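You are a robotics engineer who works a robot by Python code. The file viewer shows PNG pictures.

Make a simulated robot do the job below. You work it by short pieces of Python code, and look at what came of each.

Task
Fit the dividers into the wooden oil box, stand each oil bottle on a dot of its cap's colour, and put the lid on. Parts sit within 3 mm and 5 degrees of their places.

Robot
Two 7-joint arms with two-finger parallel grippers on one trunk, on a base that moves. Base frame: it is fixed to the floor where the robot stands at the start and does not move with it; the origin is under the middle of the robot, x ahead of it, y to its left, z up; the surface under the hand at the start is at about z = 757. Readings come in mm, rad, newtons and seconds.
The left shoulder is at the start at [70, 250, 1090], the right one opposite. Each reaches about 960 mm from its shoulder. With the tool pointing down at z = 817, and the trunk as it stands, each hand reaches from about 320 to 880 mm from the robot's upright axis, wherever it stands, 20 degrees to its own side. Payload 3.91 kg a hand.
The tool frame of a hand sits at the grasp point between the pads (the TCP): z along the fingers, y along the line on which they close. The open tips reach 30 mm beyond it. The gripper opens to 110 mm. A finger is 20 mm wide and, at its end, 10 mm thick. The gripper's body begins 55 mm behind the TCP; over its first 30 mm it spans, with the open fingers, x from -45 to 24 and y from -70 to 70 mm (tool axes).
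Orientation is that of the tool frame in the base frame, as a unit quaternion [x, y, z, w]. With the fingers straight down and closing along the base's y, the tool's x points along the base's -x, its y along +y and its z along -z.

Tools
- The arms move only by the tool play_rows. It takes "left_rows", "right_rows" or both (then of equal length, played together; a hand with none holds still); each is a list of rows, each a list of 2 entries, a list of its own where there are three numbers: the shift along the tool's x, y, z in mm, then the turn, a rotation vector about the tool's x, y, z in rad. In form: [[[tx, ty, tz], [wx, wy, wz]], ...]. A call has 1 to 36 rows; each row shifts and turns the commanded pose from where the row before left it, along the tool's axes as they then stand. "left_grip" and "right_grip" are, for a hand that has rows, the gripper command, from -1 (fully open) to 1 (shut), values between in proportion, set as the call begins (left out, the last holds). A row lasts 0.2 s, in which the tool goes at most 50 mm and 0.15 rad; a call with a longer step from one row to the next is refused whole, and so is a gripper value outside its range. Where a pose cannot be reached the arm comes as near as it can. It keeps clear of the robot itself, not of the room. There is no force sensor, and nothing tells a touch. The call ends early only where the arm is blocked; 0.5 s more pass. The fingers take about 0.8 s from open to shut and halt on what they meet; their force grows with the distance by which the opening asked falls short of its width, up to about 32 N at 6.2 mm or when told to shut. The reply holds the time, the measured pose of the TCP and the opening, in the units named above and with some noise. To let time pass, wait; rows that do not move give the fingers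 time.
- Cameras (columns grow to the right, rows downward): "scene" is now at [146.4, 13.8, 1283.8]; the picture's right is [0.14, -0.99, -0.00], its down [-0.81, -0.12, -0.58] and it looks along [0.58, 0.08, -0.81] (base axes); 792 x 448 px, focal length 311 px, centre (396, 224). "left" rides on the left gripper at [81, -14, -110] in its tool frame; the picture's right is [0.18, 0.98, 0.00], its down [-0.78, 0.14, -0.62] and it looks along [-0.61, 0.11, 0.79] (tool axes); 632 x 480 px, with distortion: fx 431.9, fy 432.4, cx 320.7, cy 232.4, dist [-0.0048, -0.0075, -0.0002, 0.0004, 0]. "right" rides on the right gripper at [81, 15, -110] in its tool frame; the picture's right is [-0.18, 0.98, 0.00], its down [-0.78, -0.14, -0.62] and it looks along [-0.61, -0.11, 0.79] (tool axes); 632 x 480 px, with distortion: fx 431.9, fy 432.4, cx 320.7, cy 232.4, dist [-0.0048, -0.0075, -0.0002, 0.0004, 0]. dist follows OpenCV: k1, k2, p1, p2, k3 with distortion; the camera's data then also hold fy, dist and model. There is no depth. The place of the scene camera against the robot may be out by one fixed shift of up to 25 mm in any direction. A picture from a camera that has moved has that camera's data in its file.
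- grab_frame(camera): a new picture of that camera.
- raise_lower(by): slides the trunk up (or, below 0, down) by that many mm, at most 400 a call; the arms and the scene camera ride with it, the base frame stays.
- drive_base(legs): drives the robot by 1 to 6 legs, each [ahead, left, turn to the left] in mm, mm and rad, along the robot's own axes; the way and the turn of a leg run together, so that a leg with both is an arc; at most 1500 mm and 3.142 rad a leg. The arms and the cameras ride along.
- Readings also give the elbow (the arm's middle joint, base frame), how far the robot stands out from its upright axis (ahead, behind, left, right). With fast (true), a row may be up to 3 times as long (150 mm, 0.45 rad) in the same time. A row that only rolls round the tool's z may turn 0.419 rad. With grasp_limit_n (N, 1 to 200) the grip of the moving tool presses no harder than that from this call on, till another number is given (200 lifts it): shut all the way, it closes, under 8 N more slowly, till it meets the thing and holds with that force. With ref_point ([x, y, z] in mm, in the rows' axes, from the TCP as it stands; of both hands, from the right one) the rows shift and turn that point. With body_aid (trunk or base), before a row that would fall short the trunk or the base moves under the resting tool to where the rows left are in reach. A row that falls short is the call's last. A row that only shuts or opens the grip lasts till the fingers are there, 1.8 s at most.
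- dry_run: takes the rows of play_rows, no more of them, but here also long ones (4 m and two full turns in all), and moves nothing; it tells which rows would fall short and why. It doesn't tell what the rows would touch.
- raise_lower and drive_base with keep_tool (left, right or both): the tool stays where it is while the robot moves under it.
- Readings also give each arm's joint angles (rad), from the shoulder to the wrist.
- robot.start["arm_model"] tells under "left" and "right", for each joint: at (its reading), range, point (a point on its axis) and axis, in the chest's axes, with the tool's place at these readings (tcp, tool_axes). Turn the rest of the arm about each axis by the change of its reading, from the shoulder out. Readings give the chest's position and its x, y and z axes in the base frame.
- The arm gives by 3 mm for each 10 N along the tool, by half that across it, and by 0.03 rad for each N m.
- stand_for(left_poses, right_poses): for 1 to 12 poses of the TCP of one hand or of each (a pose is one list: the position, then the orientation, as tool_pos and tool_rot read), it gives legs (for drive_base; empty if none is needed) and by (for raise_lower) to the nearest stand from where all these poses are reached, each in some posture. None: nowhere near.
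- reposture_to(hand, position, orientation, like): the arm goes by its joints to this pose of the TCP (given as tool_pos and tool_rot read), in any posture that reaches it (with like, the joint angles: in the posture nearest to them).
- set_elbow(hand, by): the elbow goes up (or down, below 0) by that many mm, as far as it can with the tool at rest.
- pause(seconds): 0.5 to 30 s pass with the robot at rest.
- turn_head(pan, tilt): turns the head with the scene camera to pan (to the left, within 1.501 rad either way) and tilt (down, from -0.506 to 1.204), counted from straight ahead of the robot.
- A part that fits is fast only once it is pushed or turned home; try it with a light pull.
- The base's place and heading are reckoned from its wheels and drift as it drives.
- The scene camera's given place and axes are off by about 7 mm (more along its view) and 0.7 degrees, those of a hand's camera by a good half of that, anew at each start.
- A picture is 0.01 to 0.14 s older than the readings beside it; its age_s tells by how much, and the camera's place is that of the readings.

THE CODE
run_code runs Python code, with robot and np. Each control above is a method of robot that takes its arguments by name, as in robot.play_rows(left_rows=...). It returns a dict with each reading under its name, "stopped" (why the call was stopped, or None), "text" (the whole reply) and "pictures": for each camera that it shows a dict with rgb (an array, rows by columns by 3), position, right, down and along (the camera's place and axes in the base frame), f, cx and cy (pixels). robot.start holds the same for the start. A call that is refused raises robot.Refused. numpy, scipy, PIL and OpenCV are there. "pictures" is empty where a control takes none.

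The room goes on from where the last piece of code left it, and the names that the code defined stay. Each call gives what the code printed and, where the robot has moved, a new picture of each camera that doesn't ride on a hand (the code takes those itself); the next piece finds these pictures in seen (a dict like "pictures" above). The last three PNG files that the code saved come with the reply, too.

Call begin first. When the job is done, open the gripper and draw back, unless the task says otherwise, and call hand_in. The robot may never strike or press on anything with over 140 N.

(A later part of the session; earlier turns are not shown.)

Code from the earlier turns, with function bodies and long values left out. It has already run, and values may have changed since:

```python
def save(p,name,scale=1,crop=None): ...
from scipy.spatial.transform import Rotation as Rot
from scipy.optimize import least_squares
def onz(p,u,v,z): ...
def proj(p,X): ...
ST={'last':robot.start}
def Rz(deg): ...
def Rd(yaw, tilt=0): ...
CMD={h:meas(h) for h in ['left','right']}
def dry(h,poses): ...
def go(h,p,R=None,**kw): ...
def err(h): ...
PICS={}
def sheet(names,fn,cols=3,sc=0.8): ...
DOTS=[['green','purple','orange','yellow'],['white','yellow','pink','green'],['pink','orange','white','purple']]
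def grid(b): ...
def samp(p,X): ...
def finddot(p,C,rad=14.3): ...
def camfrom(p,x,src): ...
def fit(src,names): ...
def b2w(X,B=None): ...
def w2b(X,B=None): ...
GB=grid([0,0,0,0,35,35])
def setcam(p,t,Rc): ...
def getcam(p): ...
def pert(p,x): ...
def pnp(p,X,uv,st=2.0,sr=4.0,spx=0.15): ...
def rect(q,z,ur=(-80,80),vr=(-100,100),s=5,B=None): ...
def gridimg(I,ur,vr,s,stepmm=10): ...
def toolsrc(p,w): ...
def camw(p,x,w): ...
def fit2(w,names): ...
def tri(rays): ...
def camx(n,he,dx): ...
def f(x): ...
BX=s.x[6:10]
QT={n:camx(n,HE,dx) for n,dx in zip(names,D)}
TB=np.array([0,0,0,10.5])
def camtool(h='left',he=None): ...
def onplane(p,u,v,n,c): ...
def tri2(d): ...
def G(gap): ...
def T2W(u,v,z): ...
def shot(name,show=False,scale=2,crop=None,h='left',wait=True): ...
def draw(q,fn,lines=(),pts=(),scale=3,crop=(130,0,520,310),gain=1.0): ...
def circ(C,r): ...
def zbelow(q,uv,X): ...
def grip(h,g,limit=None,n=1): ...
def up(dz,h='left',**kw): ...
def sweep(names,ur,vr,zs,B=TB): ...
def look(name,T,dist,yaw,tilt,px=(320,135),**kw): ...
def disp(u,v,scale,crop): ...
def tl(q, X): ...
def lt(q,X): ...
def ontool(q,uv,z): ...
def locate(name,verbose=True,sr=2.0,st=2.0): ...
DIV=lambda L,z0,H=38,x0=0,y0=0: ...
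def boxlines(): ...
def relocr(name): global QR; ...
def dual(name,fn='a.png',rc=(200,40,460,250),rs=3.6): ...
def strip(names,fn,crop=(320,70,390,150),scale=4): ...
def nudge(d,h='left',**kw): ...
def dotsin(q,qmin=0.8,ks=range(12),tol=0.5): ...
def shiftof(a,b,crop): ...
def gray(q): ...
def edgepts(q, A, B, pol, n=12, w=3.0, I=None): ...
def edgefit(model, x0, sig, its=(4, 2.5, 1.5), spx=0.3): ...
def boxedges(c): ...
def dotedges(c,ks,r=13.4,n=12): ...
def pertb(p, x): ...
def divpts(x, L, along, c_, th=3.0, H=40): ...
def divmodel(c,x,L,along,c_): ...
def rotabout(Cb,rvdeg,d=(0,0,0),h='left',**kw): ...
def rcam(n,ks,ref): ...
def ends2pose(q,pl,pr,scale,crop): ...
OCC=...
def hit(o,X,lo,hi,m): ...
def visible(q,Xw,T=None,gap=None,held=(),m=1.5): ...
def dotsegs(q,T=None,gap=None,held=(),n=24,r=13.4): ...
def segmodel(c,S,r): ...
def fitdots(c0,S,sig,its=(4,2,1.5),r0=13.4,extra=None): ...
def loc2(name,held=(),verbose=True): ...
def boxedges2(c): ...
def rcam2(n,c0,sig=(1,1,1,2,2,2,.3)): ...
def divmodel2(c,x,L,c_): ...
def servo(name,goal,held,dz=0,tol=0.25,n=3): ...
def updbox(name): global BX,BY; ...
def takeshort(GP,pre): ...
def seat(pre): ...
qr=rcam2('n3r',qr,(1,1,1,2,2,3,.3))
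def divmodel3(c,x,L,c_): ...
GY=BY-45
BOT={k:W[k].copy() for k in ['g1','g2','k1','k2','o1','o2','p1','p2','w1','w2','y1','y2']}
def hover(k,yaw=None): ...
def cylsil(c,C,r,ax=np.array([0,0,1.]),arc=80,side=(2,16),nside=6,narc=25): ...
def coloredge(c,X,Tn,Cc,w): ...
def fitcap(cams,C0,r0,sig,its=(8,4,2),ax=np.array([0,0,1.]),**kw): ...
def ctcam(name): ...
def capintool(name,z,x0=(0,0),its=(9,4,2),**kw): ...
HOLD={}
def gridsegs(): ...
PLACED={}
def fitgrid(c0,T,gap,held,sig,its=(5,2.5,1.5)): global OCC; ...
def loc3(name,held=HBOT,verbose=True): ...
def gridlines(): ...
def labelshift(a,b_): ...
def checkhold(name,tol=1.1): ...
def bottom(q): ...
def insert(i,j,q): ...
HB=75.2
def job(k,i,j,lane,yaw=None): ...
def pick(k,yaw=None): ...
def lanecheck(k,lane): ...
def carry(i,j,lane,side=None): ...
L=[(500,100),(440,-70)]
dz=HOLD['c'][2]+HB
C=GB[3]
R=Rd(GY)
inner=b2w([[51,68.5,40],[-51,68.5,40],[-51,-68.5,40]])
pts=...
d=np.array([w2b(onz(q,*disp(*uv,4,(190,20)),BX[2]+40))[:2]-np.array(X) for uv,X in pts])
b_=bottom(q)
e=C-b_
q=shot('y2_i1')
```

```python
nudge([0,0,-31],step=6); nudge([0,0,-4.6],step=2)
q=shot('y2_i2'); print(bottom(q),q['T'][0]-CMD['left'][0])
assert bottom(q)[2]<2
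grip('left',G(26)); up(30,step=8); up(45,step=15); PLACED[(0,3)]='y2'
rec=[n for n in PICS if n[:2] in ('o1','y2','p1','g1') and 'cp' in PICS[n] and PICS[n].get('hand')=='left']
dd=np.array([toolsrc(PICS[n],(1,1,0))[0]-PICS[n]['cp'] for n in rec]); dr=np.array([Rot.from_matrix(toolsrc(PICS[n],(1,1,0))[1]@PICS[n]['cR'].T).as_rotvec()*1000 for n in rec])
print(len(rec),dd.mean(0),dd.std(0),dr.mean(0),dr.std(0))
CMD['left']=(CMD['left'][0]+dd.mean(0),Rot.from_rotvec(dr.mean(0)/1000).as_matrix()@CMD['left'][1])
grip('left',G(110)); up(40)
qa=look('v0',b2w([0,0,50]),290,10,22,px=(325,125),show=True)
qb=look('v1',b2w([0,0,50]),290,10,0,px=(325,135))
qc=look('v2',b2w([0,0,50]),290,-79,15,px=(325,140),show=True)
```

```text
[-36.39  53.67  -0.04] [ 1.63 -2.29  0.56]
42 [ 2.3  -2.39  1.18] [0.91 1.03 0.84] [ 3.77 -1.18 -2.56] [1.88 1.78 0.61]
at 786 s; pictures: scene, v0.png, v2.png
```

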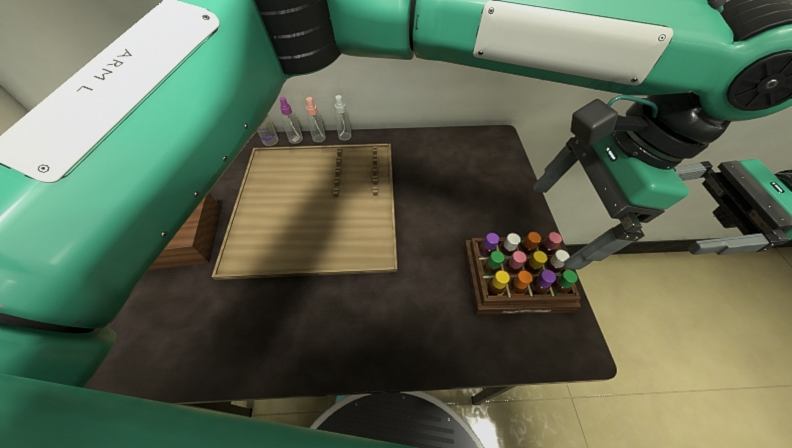

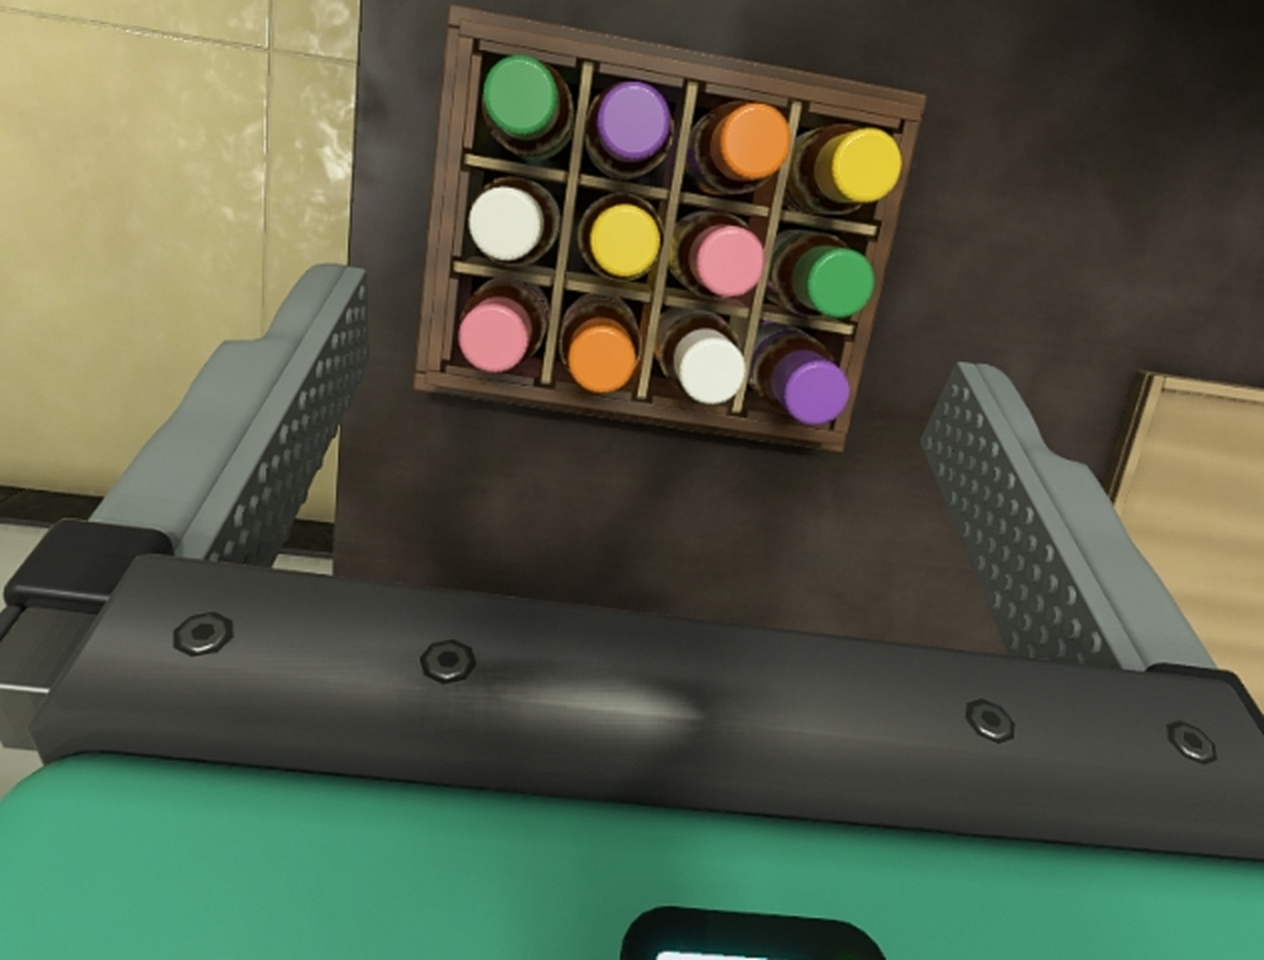

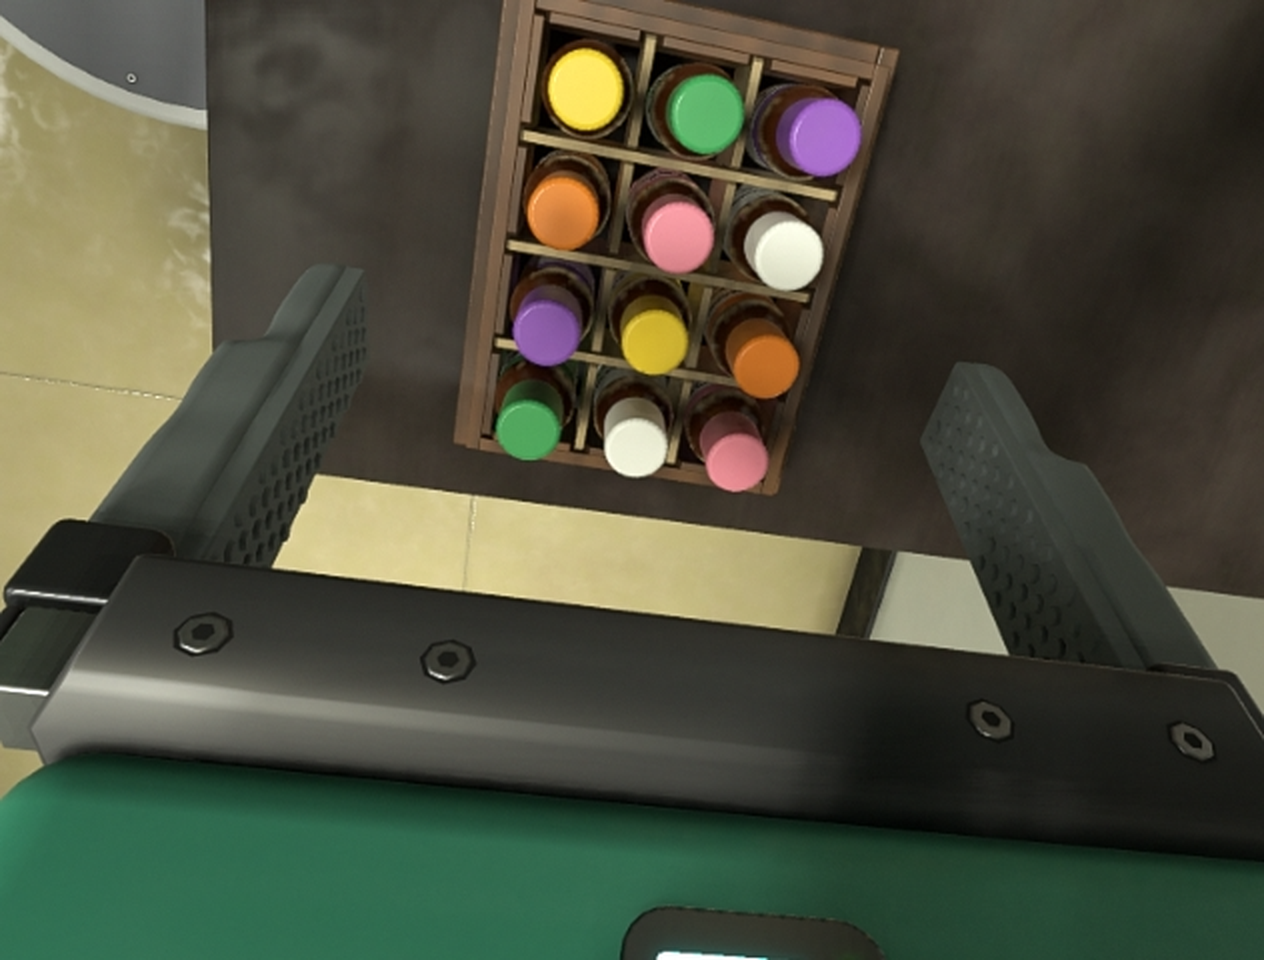

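```python
cams=[]; sh=[]
for n in ['v0','v1','v2']:
    q=loc3(n,held=()); cams.append(q)
    t,Rc=getcam(QT[n]); t2,Rc2=getcam(q); M=Rc@Rc2.T; C0=b2w([0,0,40])
    sh.append([*(t+M@(C0-t2)-C0),np.degrees(Rot.from_matrix(M).as_rotvec()[2])])
print(np.array(sh))
for (i,j),k in sorted(PLACED.items()):
    x,g=fitcap(cams,b2w(GB[i*4+j]+[0,0,74.5]),10.5,[3,3,3,0.2],its=(4,2.5,1.5),arc=110,nside=0)
    print(i,j,DOTS[i][j],k,w2b(x[:3])-GB[i*4+j],'good %.2f'%g)
m=np.mean([sh[0],sh[2]],0); BX[:2]+=m[:2]; BX[3]+=m[3]; BY=BX[3]; print(BX)
up(60)
qa=look('lid0',T2W(495,412,818),330,14,15,px=(325,135),show=True)
```

```text
v0 n (56, 46) med 0.10 corr [ 0.12 -1.09  0.44  0.02  0.    1.09  0.03] tcp [ 27.44 -10.36 206.73] cmd [ 26.58  -9.64 207.02]
   v1 n (0, 45) med 0.10 corr [ 0.04 -0.22  0.02 -0.01 -0.   -1.35 -0.03] tcp [-39.5  -11.75 202.74] cmd [-39.85 -10.85 202.89]
   v2 n (45, 45) med 0.12 corr [ 1.23 -0.66  0.02 -0.01 -0.05  0.77  0.01] tcp [-10.14   0.56 207.32] cmd [-11.32   1.82 207.41]
[[-0.12  1.09 -0.44 -0.06]
 [-0.04  0.22 -0.02  0.08]
 [-1.22  0.66 -0.02 -0.04]]
0 0 green g1 [-1.23  0.41 75.53] good 0.80
0 1 purple p1 [-0.04 -1.45 75.8 ] good 0.85
0 2 orange o1 [-0.43 -0.21 75.34] good 0.84
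0 3 yellow y2 [ 0.65 -0.77 75.56] good 1.00
1 0 white w1 [-0.38  0.23 74.97] good 0.97
1 1 yellow y1 [-1.25  1.36 75.38] good 0.97
1 2 pink k1 [-0.3  -0.82 75.22] good 0.93
1 3 green g2 [ 0.55 -0.72 75.63] good 1.00
2 0 pink k2 [-1.1   0.75 75.13] good 0.99
2 1 orange o2 [ 0.37 -0.18 75.43] good 1.00
2 2 white w2 [-1.29 -0.04 75.29] good 0.96
2 3 purple p2 [ 0.41 -0.51 75.52] good 1.00
[ 422.07 -171.28  764.34    9.8 ]
at 792 s; pictures: scene, lid0.png
```

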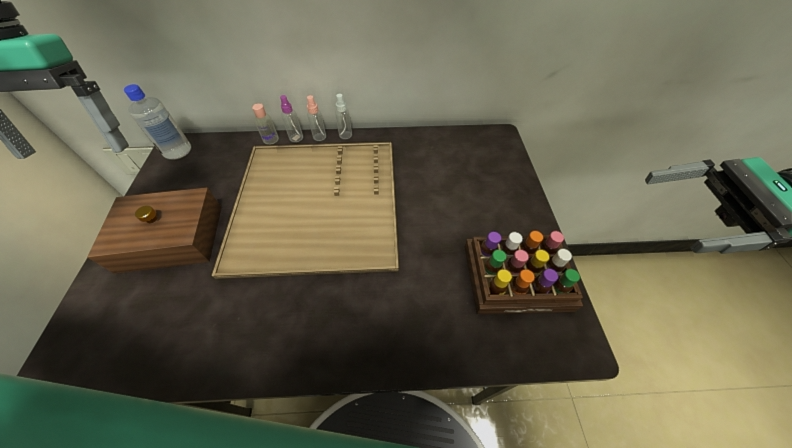

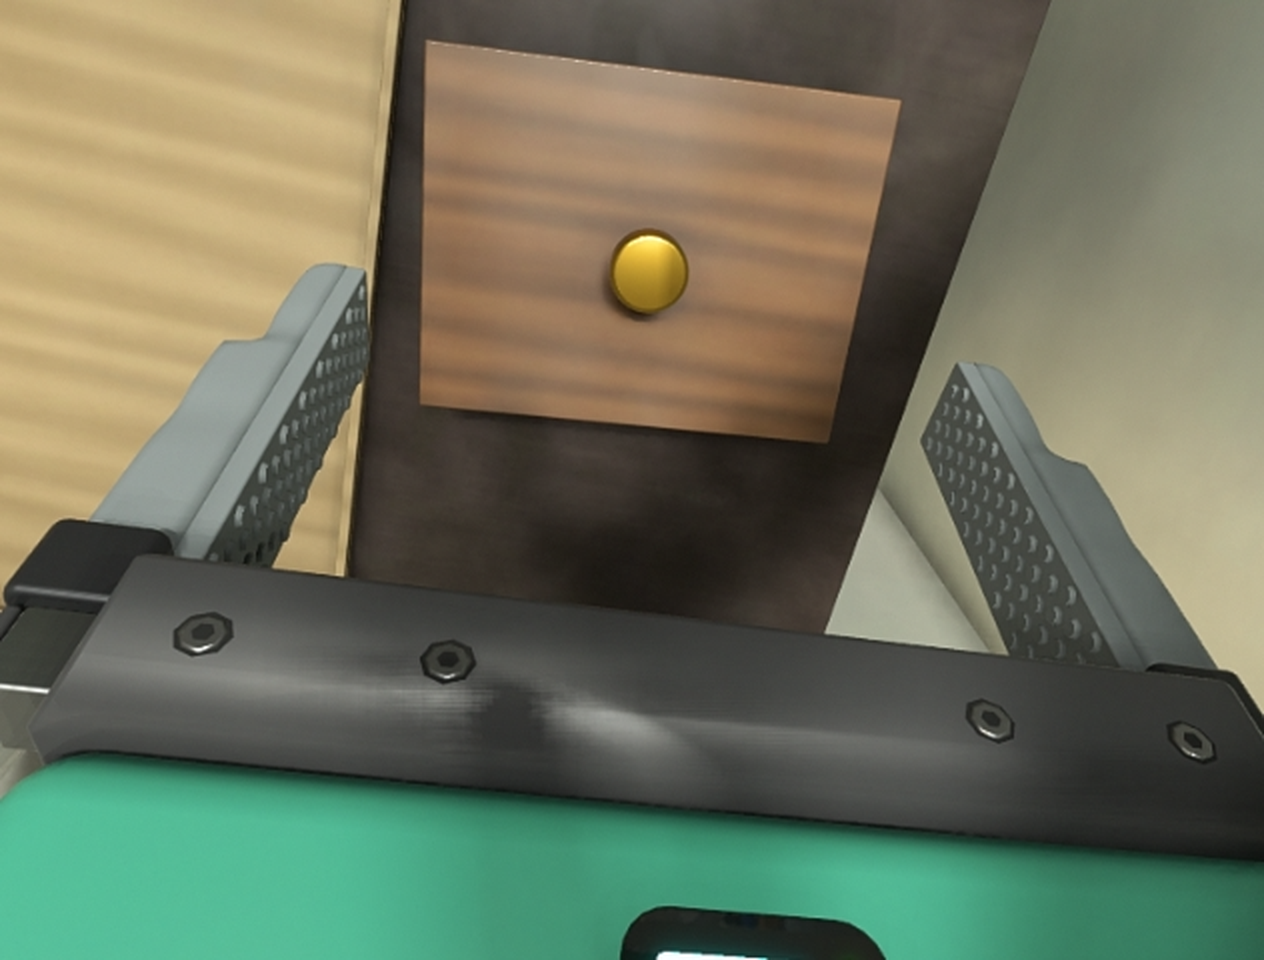

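```python
Cs=np.array([onz(qa,*disp(*uv,2,(0,0)),818) for uv in [(426,40),(901,100),(828,443),(420,404)]])
print(np.linalg.norm(Cs[1]-Cs[0]),np.linalg.norm(Cs[2]-Cs[1]),np.linalg.norm(Cs[3]-Cs[2]),np.linalg.norm(Cs[0]-Cs[3]))
d=Cs[1]-Cs[0]+Cs[2]-Cs[3]; LYAW=np.degrees(np.arctan2(-d[0],d[1])); LIDC=Cs.mean(0); print(LIDC,w2b(LIDC,TB),LYAW)
CAPS={}
BXn=BX.copy(); BX=np.array([BXn[0]-m[0],BXn[1]-m[1],BXn[2],BXn[3]-m[3]])
for (i,j),k in sorted(PLACED.items()):
    x,g=fitcap(cams,b2w(GB[i*4+j]+[0,0,75.3]),10.5,[3,3,3,0.2],its=(4,2.5,1.5),arc=110,nside=0); CAPS[(i,j)]=w2b(x[:3])
BX=BXn
go('left',b2w([0,0,210]),Rd(BY))
BI=[]
for n,(du,dv,z) in enumerate([(0,0,150),(0.7,-0.5,138),(-0.6,0.6,135),(0,0,140)]):
    go('left',b2w([du,dv,z]),step=10); q=shot('rh%d'%n); o=[]
    for (i,j),C in CAPS.items():
        if i==2: continue
        x,g=fitcap([q],b2w(C),10.5,[3,3,0.01,0.1],its=(6,3,1.5),arc=100,nside=0)
        if g>0.6: o.append(w2b(x[:3])-C)
    o=np.array(o); BI.append(-np.median(o,0)); print(len(o),'truth-est',BI[-1],o.std(0),'est-cmd',w2b(q['T'][0])-[du,dv,z])
BI=np.mean(BI,0); print(BI)
shot('rhr',h='right',wait=False,show=True,scale=4,crop=(200,40,460,290))
```

```text
166.07438720839113 131.5989641567338 166.55720755301607 130.95694516496312
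[411.62 487.83 818.  ] [493.62 404.65 818.  ] 16.77093090662911
7 truth-est [-0.46  0.31  0.  ] [0.07 0.09 0.  ] est-cmd [ 0.2  -0.99  0.09]
6 truth-est [-0.15 -0.28  0.  ] [0.08 0.27 0.  ] est-cmd [-0.12 -1.05  0.17]
7 truth-est [-0.91  0.3   0.  ] [0.07 0.07 0.  ] est-cmd [-0.27 -1.4   0.09]
7 truth-est [-0.45  0.06  0.  ] [0.07 0.03 0.  ] est-cmd [-0.6  -0.76 -0.04]
[-0.49  0.1   0.  ]
at 802 s; pictures: scene, rhr.png
```

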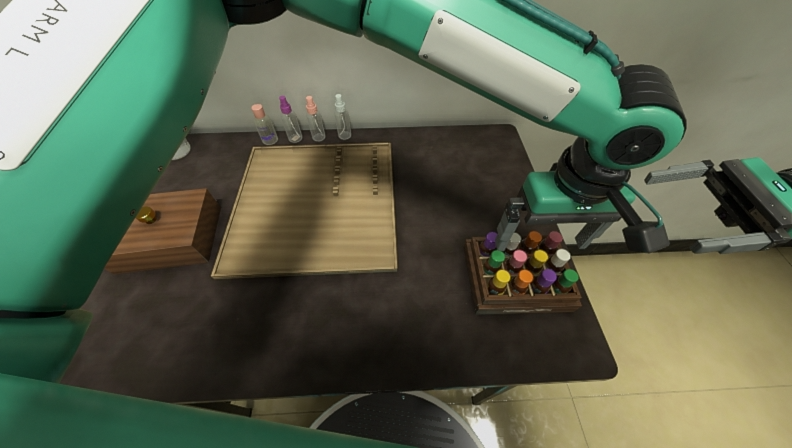

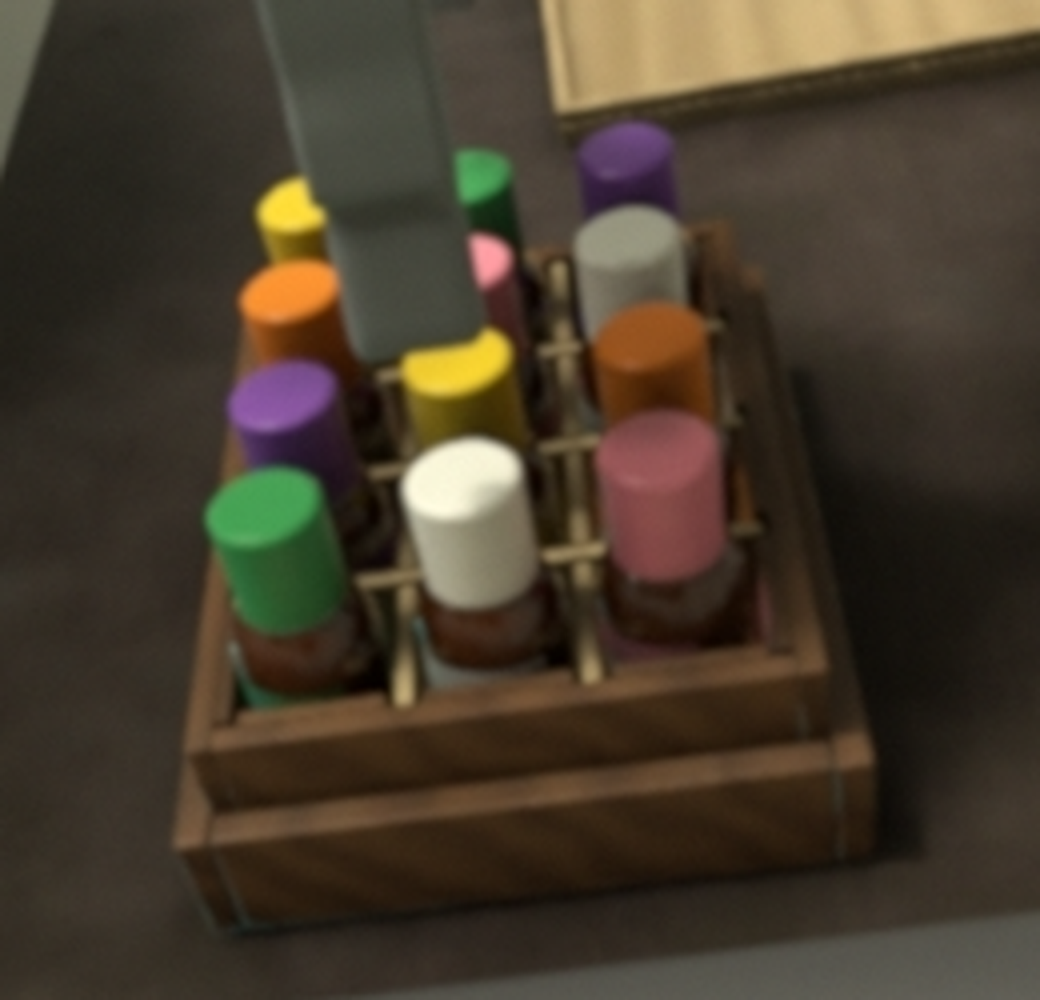

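```python
up(70)
go('left',LIDC+[0,0,150],Rd(LYAW),grip=G(50))
go('left',LIDC+[0,0,85],step=20)
q=shot('lid1')
LA,LB=65.5,82.8
def lidpts(x): # tool frame: x,y,z of top centre, yaw(deg), rx, ry (deg)
    Rl=Rot.from_rotvec(np.radians([x[4],x[5],x[3]])).as_matrix()
    return lambda a,b_,h=0:np.array(x[:3])+Rl@np.array([a,b_,h])
def fitlid(name,x0,sig,its=(8,4,2)):
    c=ctcam(name); x0=np.array(x0,float); x=x0.copy()
    def geo(x):
        F=lidpts(x); X=[];Tn=[];Cc=[]
        for a in np.linspace(-60,60,25):
            for s in (-1,1): X.append(F(a,s*LB)); Tn.append(F(a+1,s*LB)-X[-1]); Cc.append(F(a,s*(LB-5)))
        for b_ in np.linspace(-78,78,33):
            for s in (-1,1): X.append(F(s*LA,b_)); Tn.append(F(s*LA,b_+1)-X[-1]); Cc.append(F(s*(LA-5),b_))
        return np.array(X),np.array(Tn),np.array(Cc)
    global OCC
    so=OCC; OCC=[]; vis=visible(c,geo(x)[0],(np.zeros(3),np.eye(3)),PICS[name]['gap'],[([-15,-15,x[2]-26],[15,15,x[2]])],m=2.5); OCC=so
    for w in its:
        obs,nr,ok=coloredge(c,*[a[vis] for a in geo(x)],w)
        f=lambda x:np.r_[(x-x0)/np.array(sig),((proj(c,geo(x)[0][vis])-obs)*nr).sum(1)[ok]/0.4]
        s=least_squares(f,x,loss='soft_l1' if w>3 else 'cauchy'); x=s.x
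    F=lidpts(x); print(name,x,'n',ok.sum(),'of',vis.sum(),'med %.2f'%(np.median(abs(s.fun[6:]))*0.4))
    I=draw(c,None,[[F(LA,LB),F(LA,-LB),F(-LA,-LB),F(-LA,LB),F(LA,LB)],circ(F(0,0,-25),14)],scale=2,crop=(0,0,632,330))
    return x,I
PICS['lid1']['gap']=ST['last']['left_finger_gap']
xl,I=fitlid('lid1',[0,0,84.5,0,0,0],[3,3,3,2,0.2,0.2]); save(I,'a.png'); print(tl(q,xl[:3]))
c=setcam(PICS['rhr'],*getcam(qr))
print('shoulder',w2b(zbelow(c,disp(175,848,4,(200,40)),b2w([-65.4,-82.7,0]))*[0,0,1]),zbelow(c,disp(175,848,4,(200,40)),b2w([-65.4,-82.7,0])),zbelow(c,disp(872,762,4,(200,40)),b2w([65.4,-82.7,0])),zbelow(c,disp(186,750,4,(200,40)),b2w([-58.8,-76.3,0])))
```

```text
lid1 [-0.33  2.12 82.43 -0.17 -0.48 -0.16] n 56 of 57 med 0.09
[411.89 488.7  818.59]
shoulder [-386.74  240.64   21.09] [ -0.26  -0.18 785.43] [  0.5    0.   785.52] [  0.45   0.29 804.74]
at 810 s; pictures: scene, a.png
```

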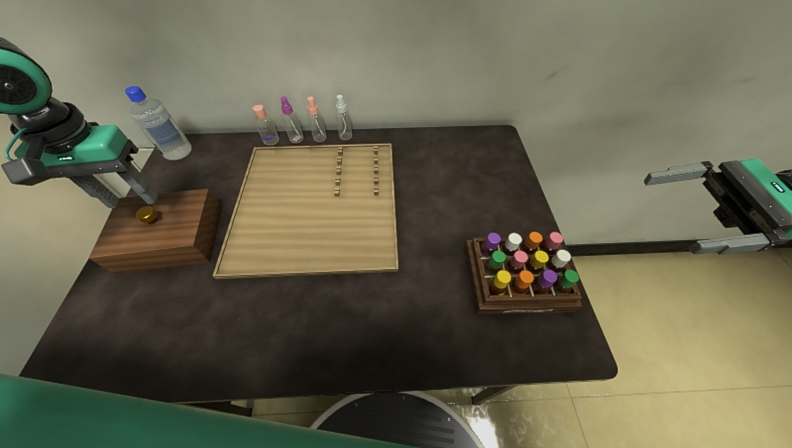

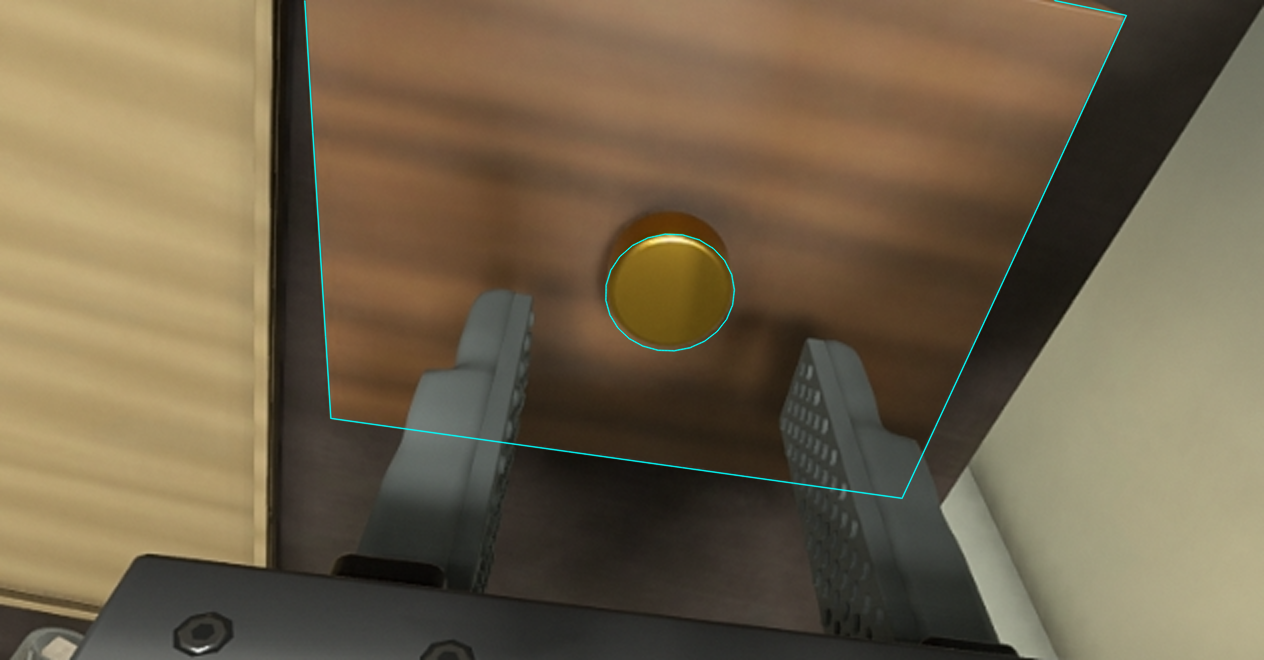

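```python
p,R=CMD['left']
go('left',p+R@np.array([xl[0],xl[1],25]),step=10)
go('left',p+R@np.array([xl[0],xl[1],xl[2]-34]),step=6)
def lidshot(n,x0,sig=(2,2,2,1,0.5,0.5)):
    q=shot(n); PICS[n]['gap']=ST['last']['left_finger_gap']; x,I=fitlid(n,x0,sig); return q,x,I
q,xl2,I=lidshot('lid2',[0,0,34,-0.17,-0.3,-0.1],(2,2,2,1,0.2,0.2))
print(grip('left',1,limit=7),grip('left',1,limit=200))
up(20,step=4)
q,xl3,I=lidshot('lid3',xl2); save(I,'a.png'); print(ST['last']['left_finger_gap'],tl(q,xl3[:3]),q['T'][0]-CMD['left'][0])
```

```text
lid2 [ 0.65  0.16 33.79 -0.16 -0.27 -0.01] n 49 of 49 med 0.10
27.9 27.3
lid3 [ 0.48  0.31 33.64 -0.1   0.26  0.06] n 51 of 53 med 0.12
27.3 [411.4  488.5  839.78] [ 0.66 -1.49 -1.16]
at 818 s; pictures: scene, a.png
```

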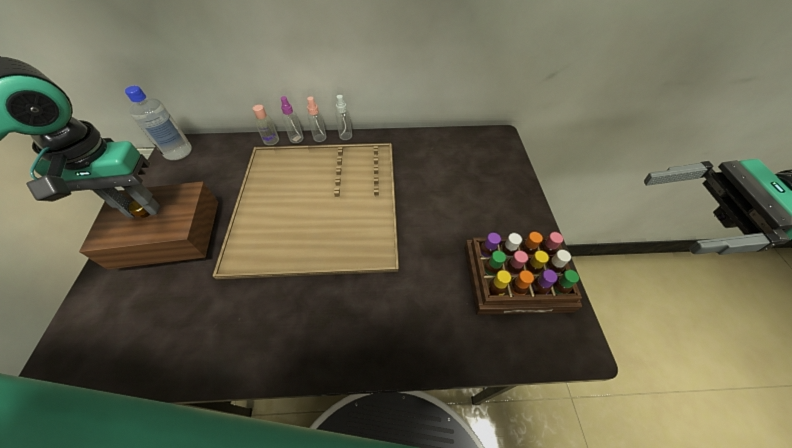

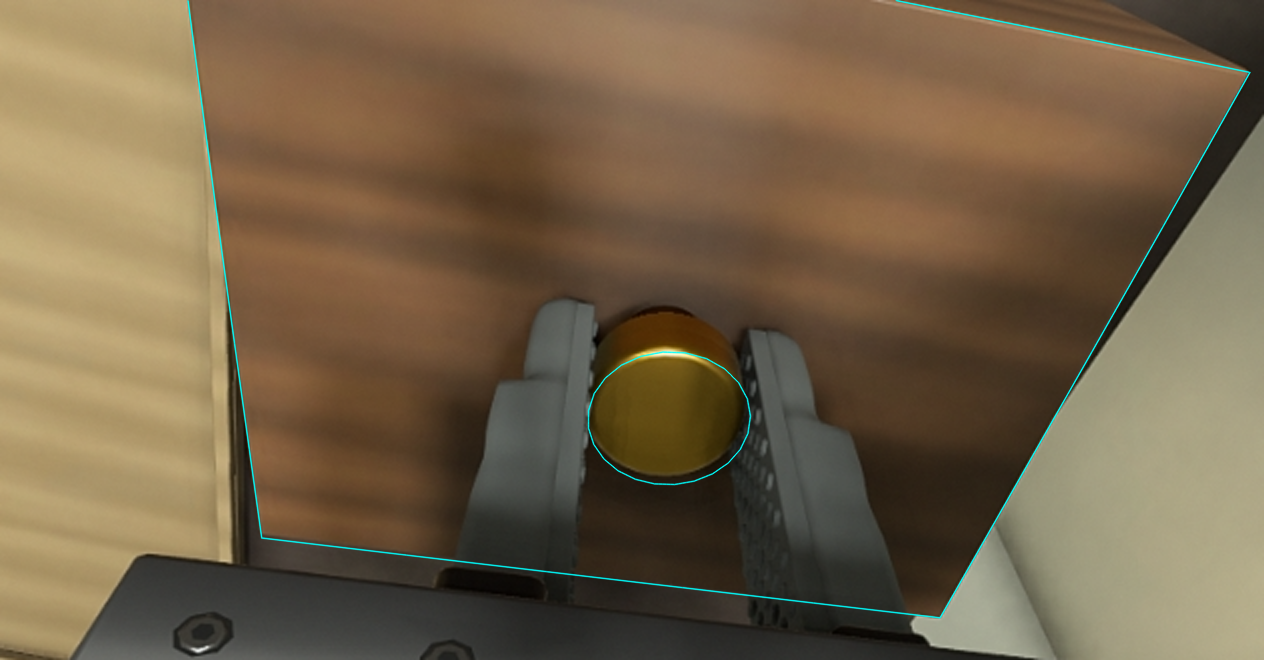

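```python
zl=CMD['left'][0][2]
def lidok(n,ref):
    q,x,I=lidshot(n,ref); gap=ST['last']['left_finger_gap']
    if abs(gap-27.3)>1 or abs(x[:3]-ref[:3]).max()>1.5 or abs(x[3:]-ref[3:]).max()>1.5: save(I,'a.png'); raise RuntimeError('lid moved %s'%gap)
    return q,x,I
go('left',T2W(470,200,zl),Rd(BY),step=15)
q,x,I=lidok('lid4',xl3)
S=b2w([0,182,0]); S[2]=zl
go('left',S,step=15)
q,x,I=lidok('lid5',x); save(I,'a.png'); print(w2b(tl(q,x[:3])))
shot('lid5r',h='right',wait=False,show=True,scale=2)
```

```text
lid4 [ 0.37  0.42 33.59 -0.19  0.4  -0.09] n 53 of 53 med 0.10
lid5 [ 0.31  0.35 38.92 -0.27  0.56 -0.02] n 52 of 52 med 0.07
Traceback (most recent call last):
  File "code90", line 11, in <module>
    q,x,I=lidok('lid5',x); save(I,'a.png'); print(w2b(tl(q,x[:3])))
          ~~~~~^^^^^^^^^^
  File "code90", line 5, in lidok
    if abs(gap-27.3)>1 or abs(x[:3]-ref[:3]).max()>1.5 or abs(x[3:]-ref[3:]).max()>1.5: save(I,'a.png'); raise RuntimeError('lid moved %s'%gap)
                                                                                                         ^^^^^^^^^^^^^^^^^^^^^^^^^^^^^^^^^^^^^^
RuntimeError: lid moved 27.3
at 828 s; pictures: scene, a.png
```

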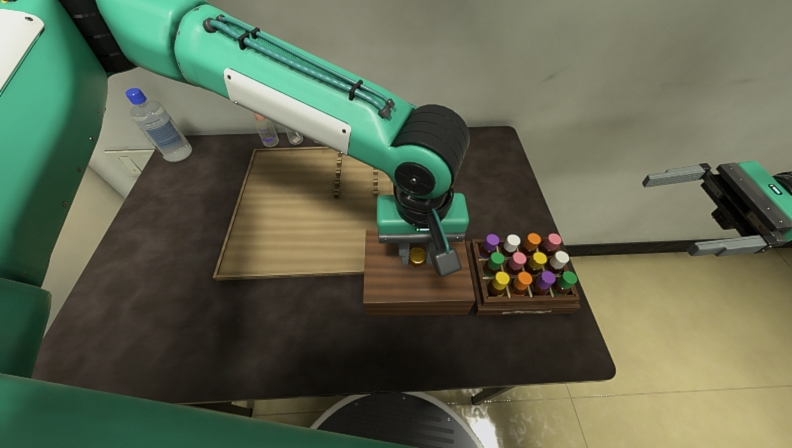

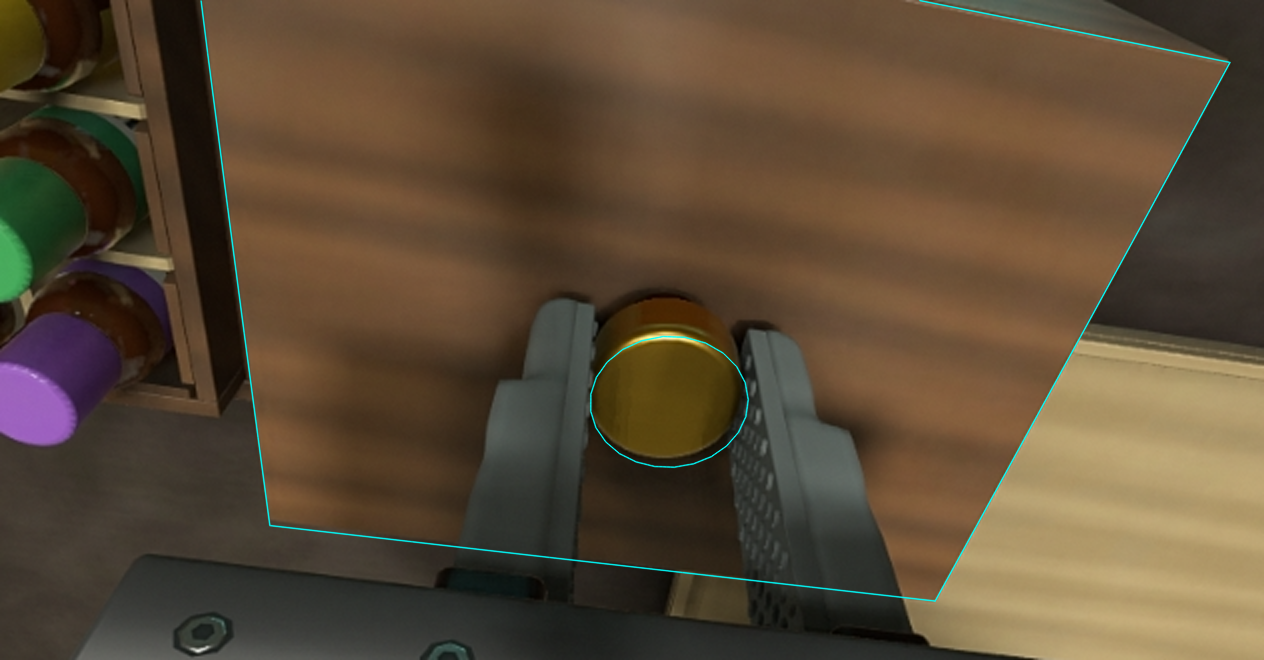

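```python
xs=np.array([0.31,0.35,38.92,-0.27,0.56,-0.02])
up(7,step=4)
S=b2w([146,182,0]); S[2]=CMD['left'][0][2]
go('left',S,step=15)
q,x,I=lidok('lid6',xs)
S=b2w([146,0,0]); S[2]=CMD['left'][0][2]-12
go('left',S+[0,0,12]+Rz(BY)@np.array([0,100,0]),step=15); go('left',S,step=15)
q,x,I=lidok('lid7',x); zb=tl(q,x[:3])[2]-62; print('bottom z',zb)
up(756.3-zb+1,step=3)
q,x,I=lidshot('lid8',x); print(tl(q,x[:3])[2]-62,q['T'][0]-CMD['left'][0])
up(-2,step=2)
q,x,I=lidshot('lid9',x); print(tl(q,x[:3])[2]-62,q['T'][0]-CMD['left'][0])
shot('lid9r',h='right',wait=False,show=True,scale=2)
```

```text
lid6 [ 0.37  0.42 38.93 -0.23  0.62 -0.05] n 53 of 53 med 0.08
lid7 [ 0.46  0.36 38.88 -0.3   0.59 -0.04] n 53 of 53 med 0.09
bottom z 768.772328482718
lid8 [ 0.16 -1.03 37.18 -1.01  0.33  1.06] n 53 of 53 med 0.09
758.8336207909238 [-1.1  -1.54 -0.09]
lid9 [ 0.32 -1.77 36.35 -1.    0.03  1.09] n 53 of 53 med 0.09
759.2680284949332 [-0.96 -1.    1.51]
at 839 s; pictures: scene, lid9r.png
```

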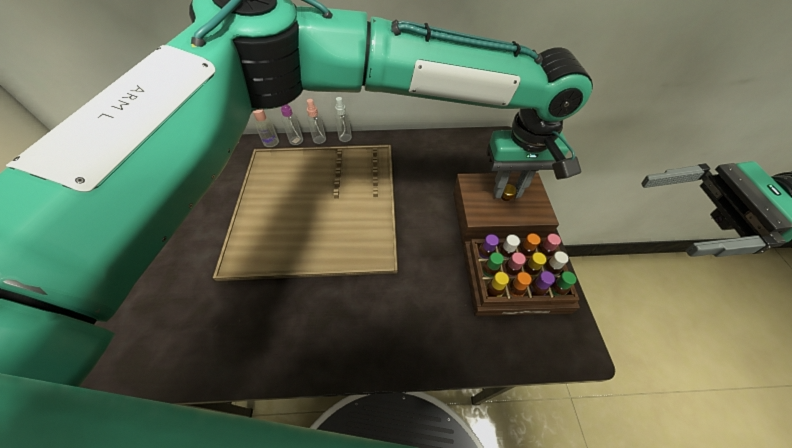

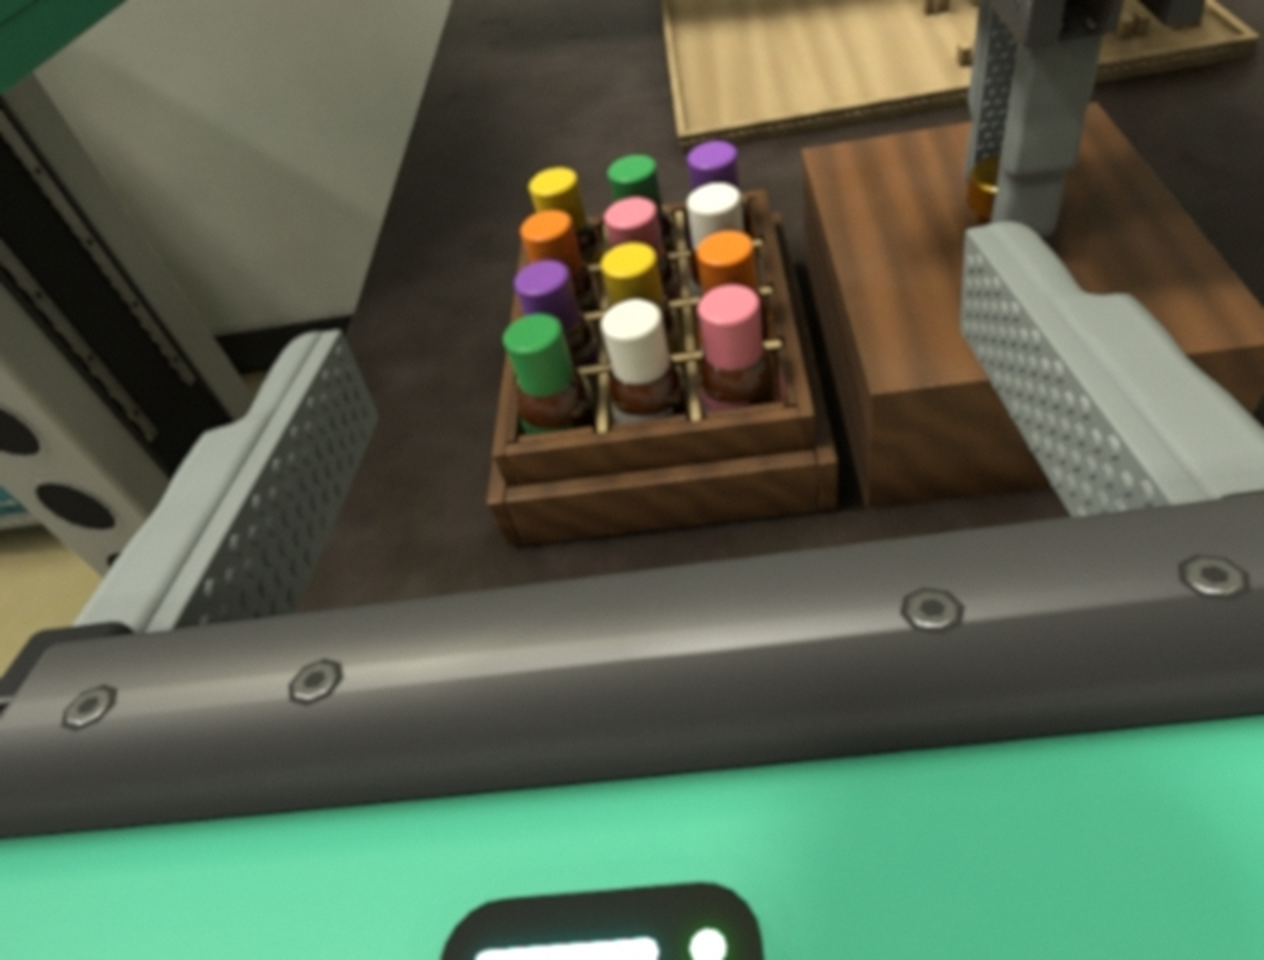

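```python
up(1.5,step=2); print(grip('left',G(45)))
q,x,I=lidshot('lid10',[0.3,0,38,-0.3,0,0],(2,2,2,1,0.3,0.3)); print(tl(q,x[:3]),w2b(tl(q,x[:3])))
I2=draw(ctcam('lid9'),None,scale=2,crop=(0,0,632,330))
save(np.vstack([I2,I]),'a.png')
```

```text
45.3
lid10 [ 1.27 -0.49 38.17  0.57  0.06 -1.33] n 41 of 49 med 0.18
[ 563.63 -148.19  819.89] [143.43  -1.35  55.56]
at 841 s; pictures: scene, a.png
```

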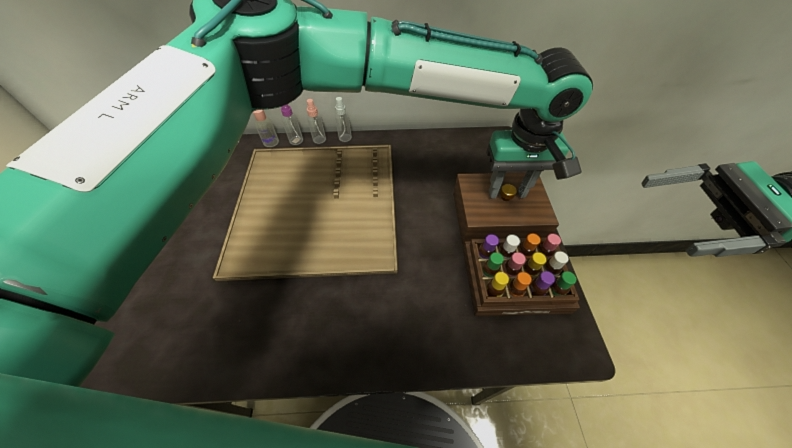

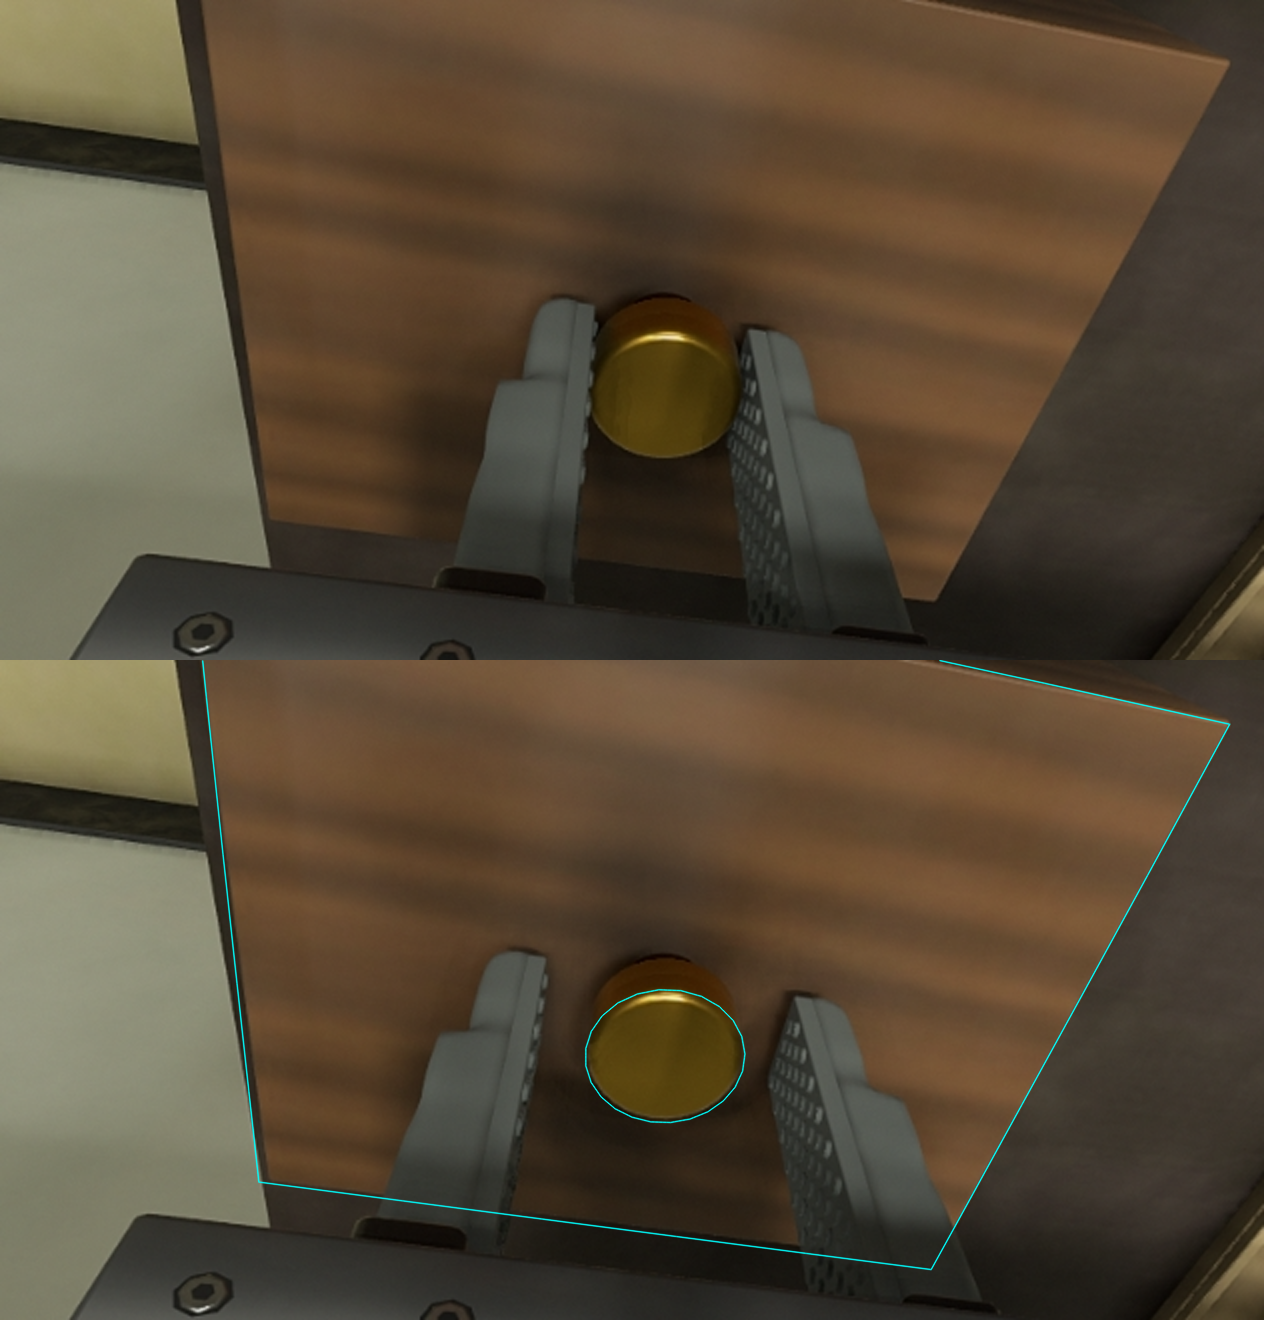

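```python
up(-5.5,step=2)
print(grip('left',1,limit=7),grip('left',1,limit=200))
up(25,step=5)
def lidshot(n,x0,sig=(2,2,2,1,0.5,0.5),its=(4,2.5,1.5)):
    q=shot(n); PICS[n]['gap']=ST['last']['left_finger_gap']; x,I=fitlid(n,x0,sig,its); return q,x,I
q,x,I=lidshot('lid11',[0.5,0.3,33,-0.25,0.4,0]); xl4=x.copy(); save(I,'a.png'); print(ST['last']['left_finger_gap'],w2b(tl(q,x[:3])))
```

```text
27.9 27.3
lid11 [ 1.54  0.35 33.04 -0.32  0.44  0.15] n 52 of 52 med 0.09
27.3 [143.8   -1.52  80.54]
at 847 s; pictures: scene, a.png
```

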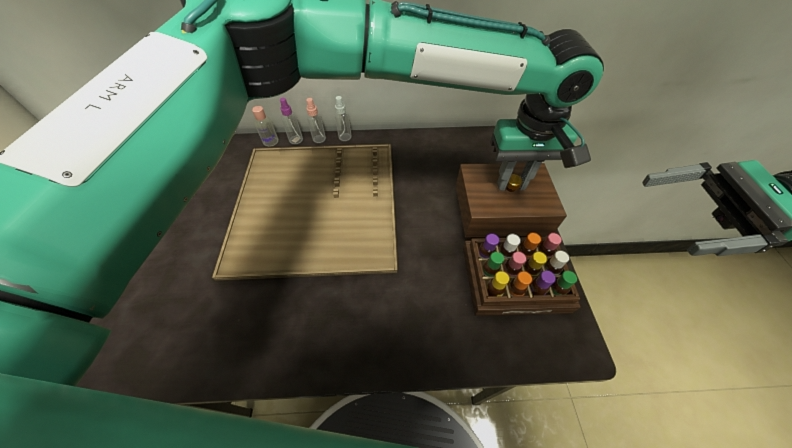

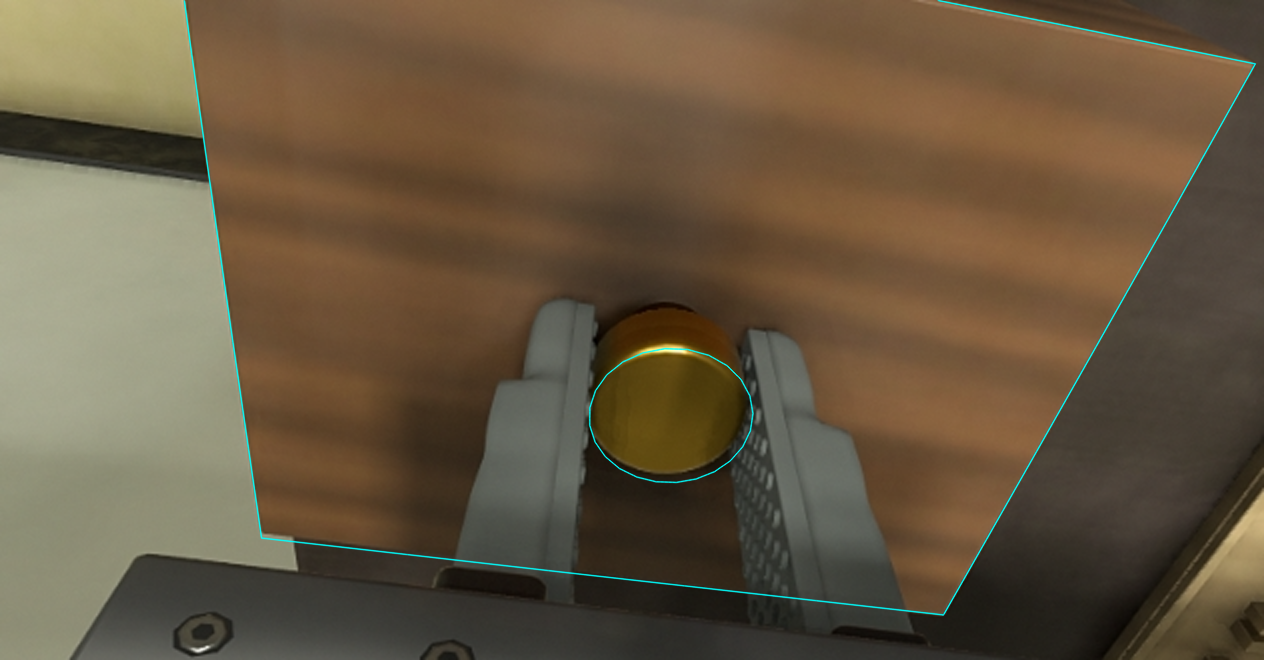

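```python
Rrel=Rot.from_rotvec(np.radians([0.7*xl4[4],0.7*xl4[5],xl4[3]])).as_matrix()
RL=Rd(BY)@Rrel.T
def lidcmd(u,v,zb):
    return b2w([u+0.7,v+0.9,zb])-RL@(xl4[:3]+Rrel@np.array([0,0,62]))
def lidbottom(q,x): return w2b(tl(q,x[:3]+Rrel@np.array([0,0,62])))+BI
go('left',lidcmd(144,0,88),RL,step=15)
q,x,I=lidok('lid12',xl4); print(lidbottom(q,x))
go('left',lidcmd(0,0,88),step=18)
q,x,I=lidok('lid13',xl4); print(lidbottom(q,x))
go('left',lidcmd(0,0,47),step=8)
q,x,I=lidok('lid14',xl4); print(lidbottom(q,x), np.degrees(Rot.from_matrix(q['T'][1]@Rrel@Rd(BY).T).as_rotvec()))
shot('lid14r',h='right',wait=False)
c=setcam(PICS['lid14r'],*getcam(qr))
def rectl(a,b_,z,du=0,dv=0): return b2w([[a+du,b_+dv,z],[a+du,-b_+dv,z],[-a+du,-b_+dv,z],[-a+du,b_+dv,z],[a+du,b_+dv,z]])
zb=lidbottom(q,x)[2]
draw(c,'a.png',[rectl(65.5,82.8,zb)[1:3],rectl(65.5,82.8,zb+62),rectl(65.4,82.7,21)[1:3],b2w([[65.5,-82.8,zb+62],[65.5,-82.8,zb]]),b2w([[-65.5,-82.8,zb+62],[-65.5,-82.8,zb]]),b2w([[-58.8,-76.3,40],[-58.8,-76.3,21]]),b2w([[58.8,-76.3,40],[58.8,-76.3,21]])],scale=4.5,crop=(190,30,460,290),gain=1.6)
```

```text
lid12 [ 1.53  0.34 33.04 -0.31  0.43  0.17] n 52 of 52 med 0.09
[143.36  -0.9   88.17]
lid13 [ 1.81  0.29 33.07 -0.3   0.37  0.16] n 50 of 52 med 0.09
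[-1.1  -0.8  87.92]
lid14 [ 1.52  0.42 33.02 -0.3   0.53  0.18] n 52 of 52 med 0.09
[-1.39  0.12 46.86] [-0.24 -0.    0.01]
at 854 s; pictures: scene, a.png
```

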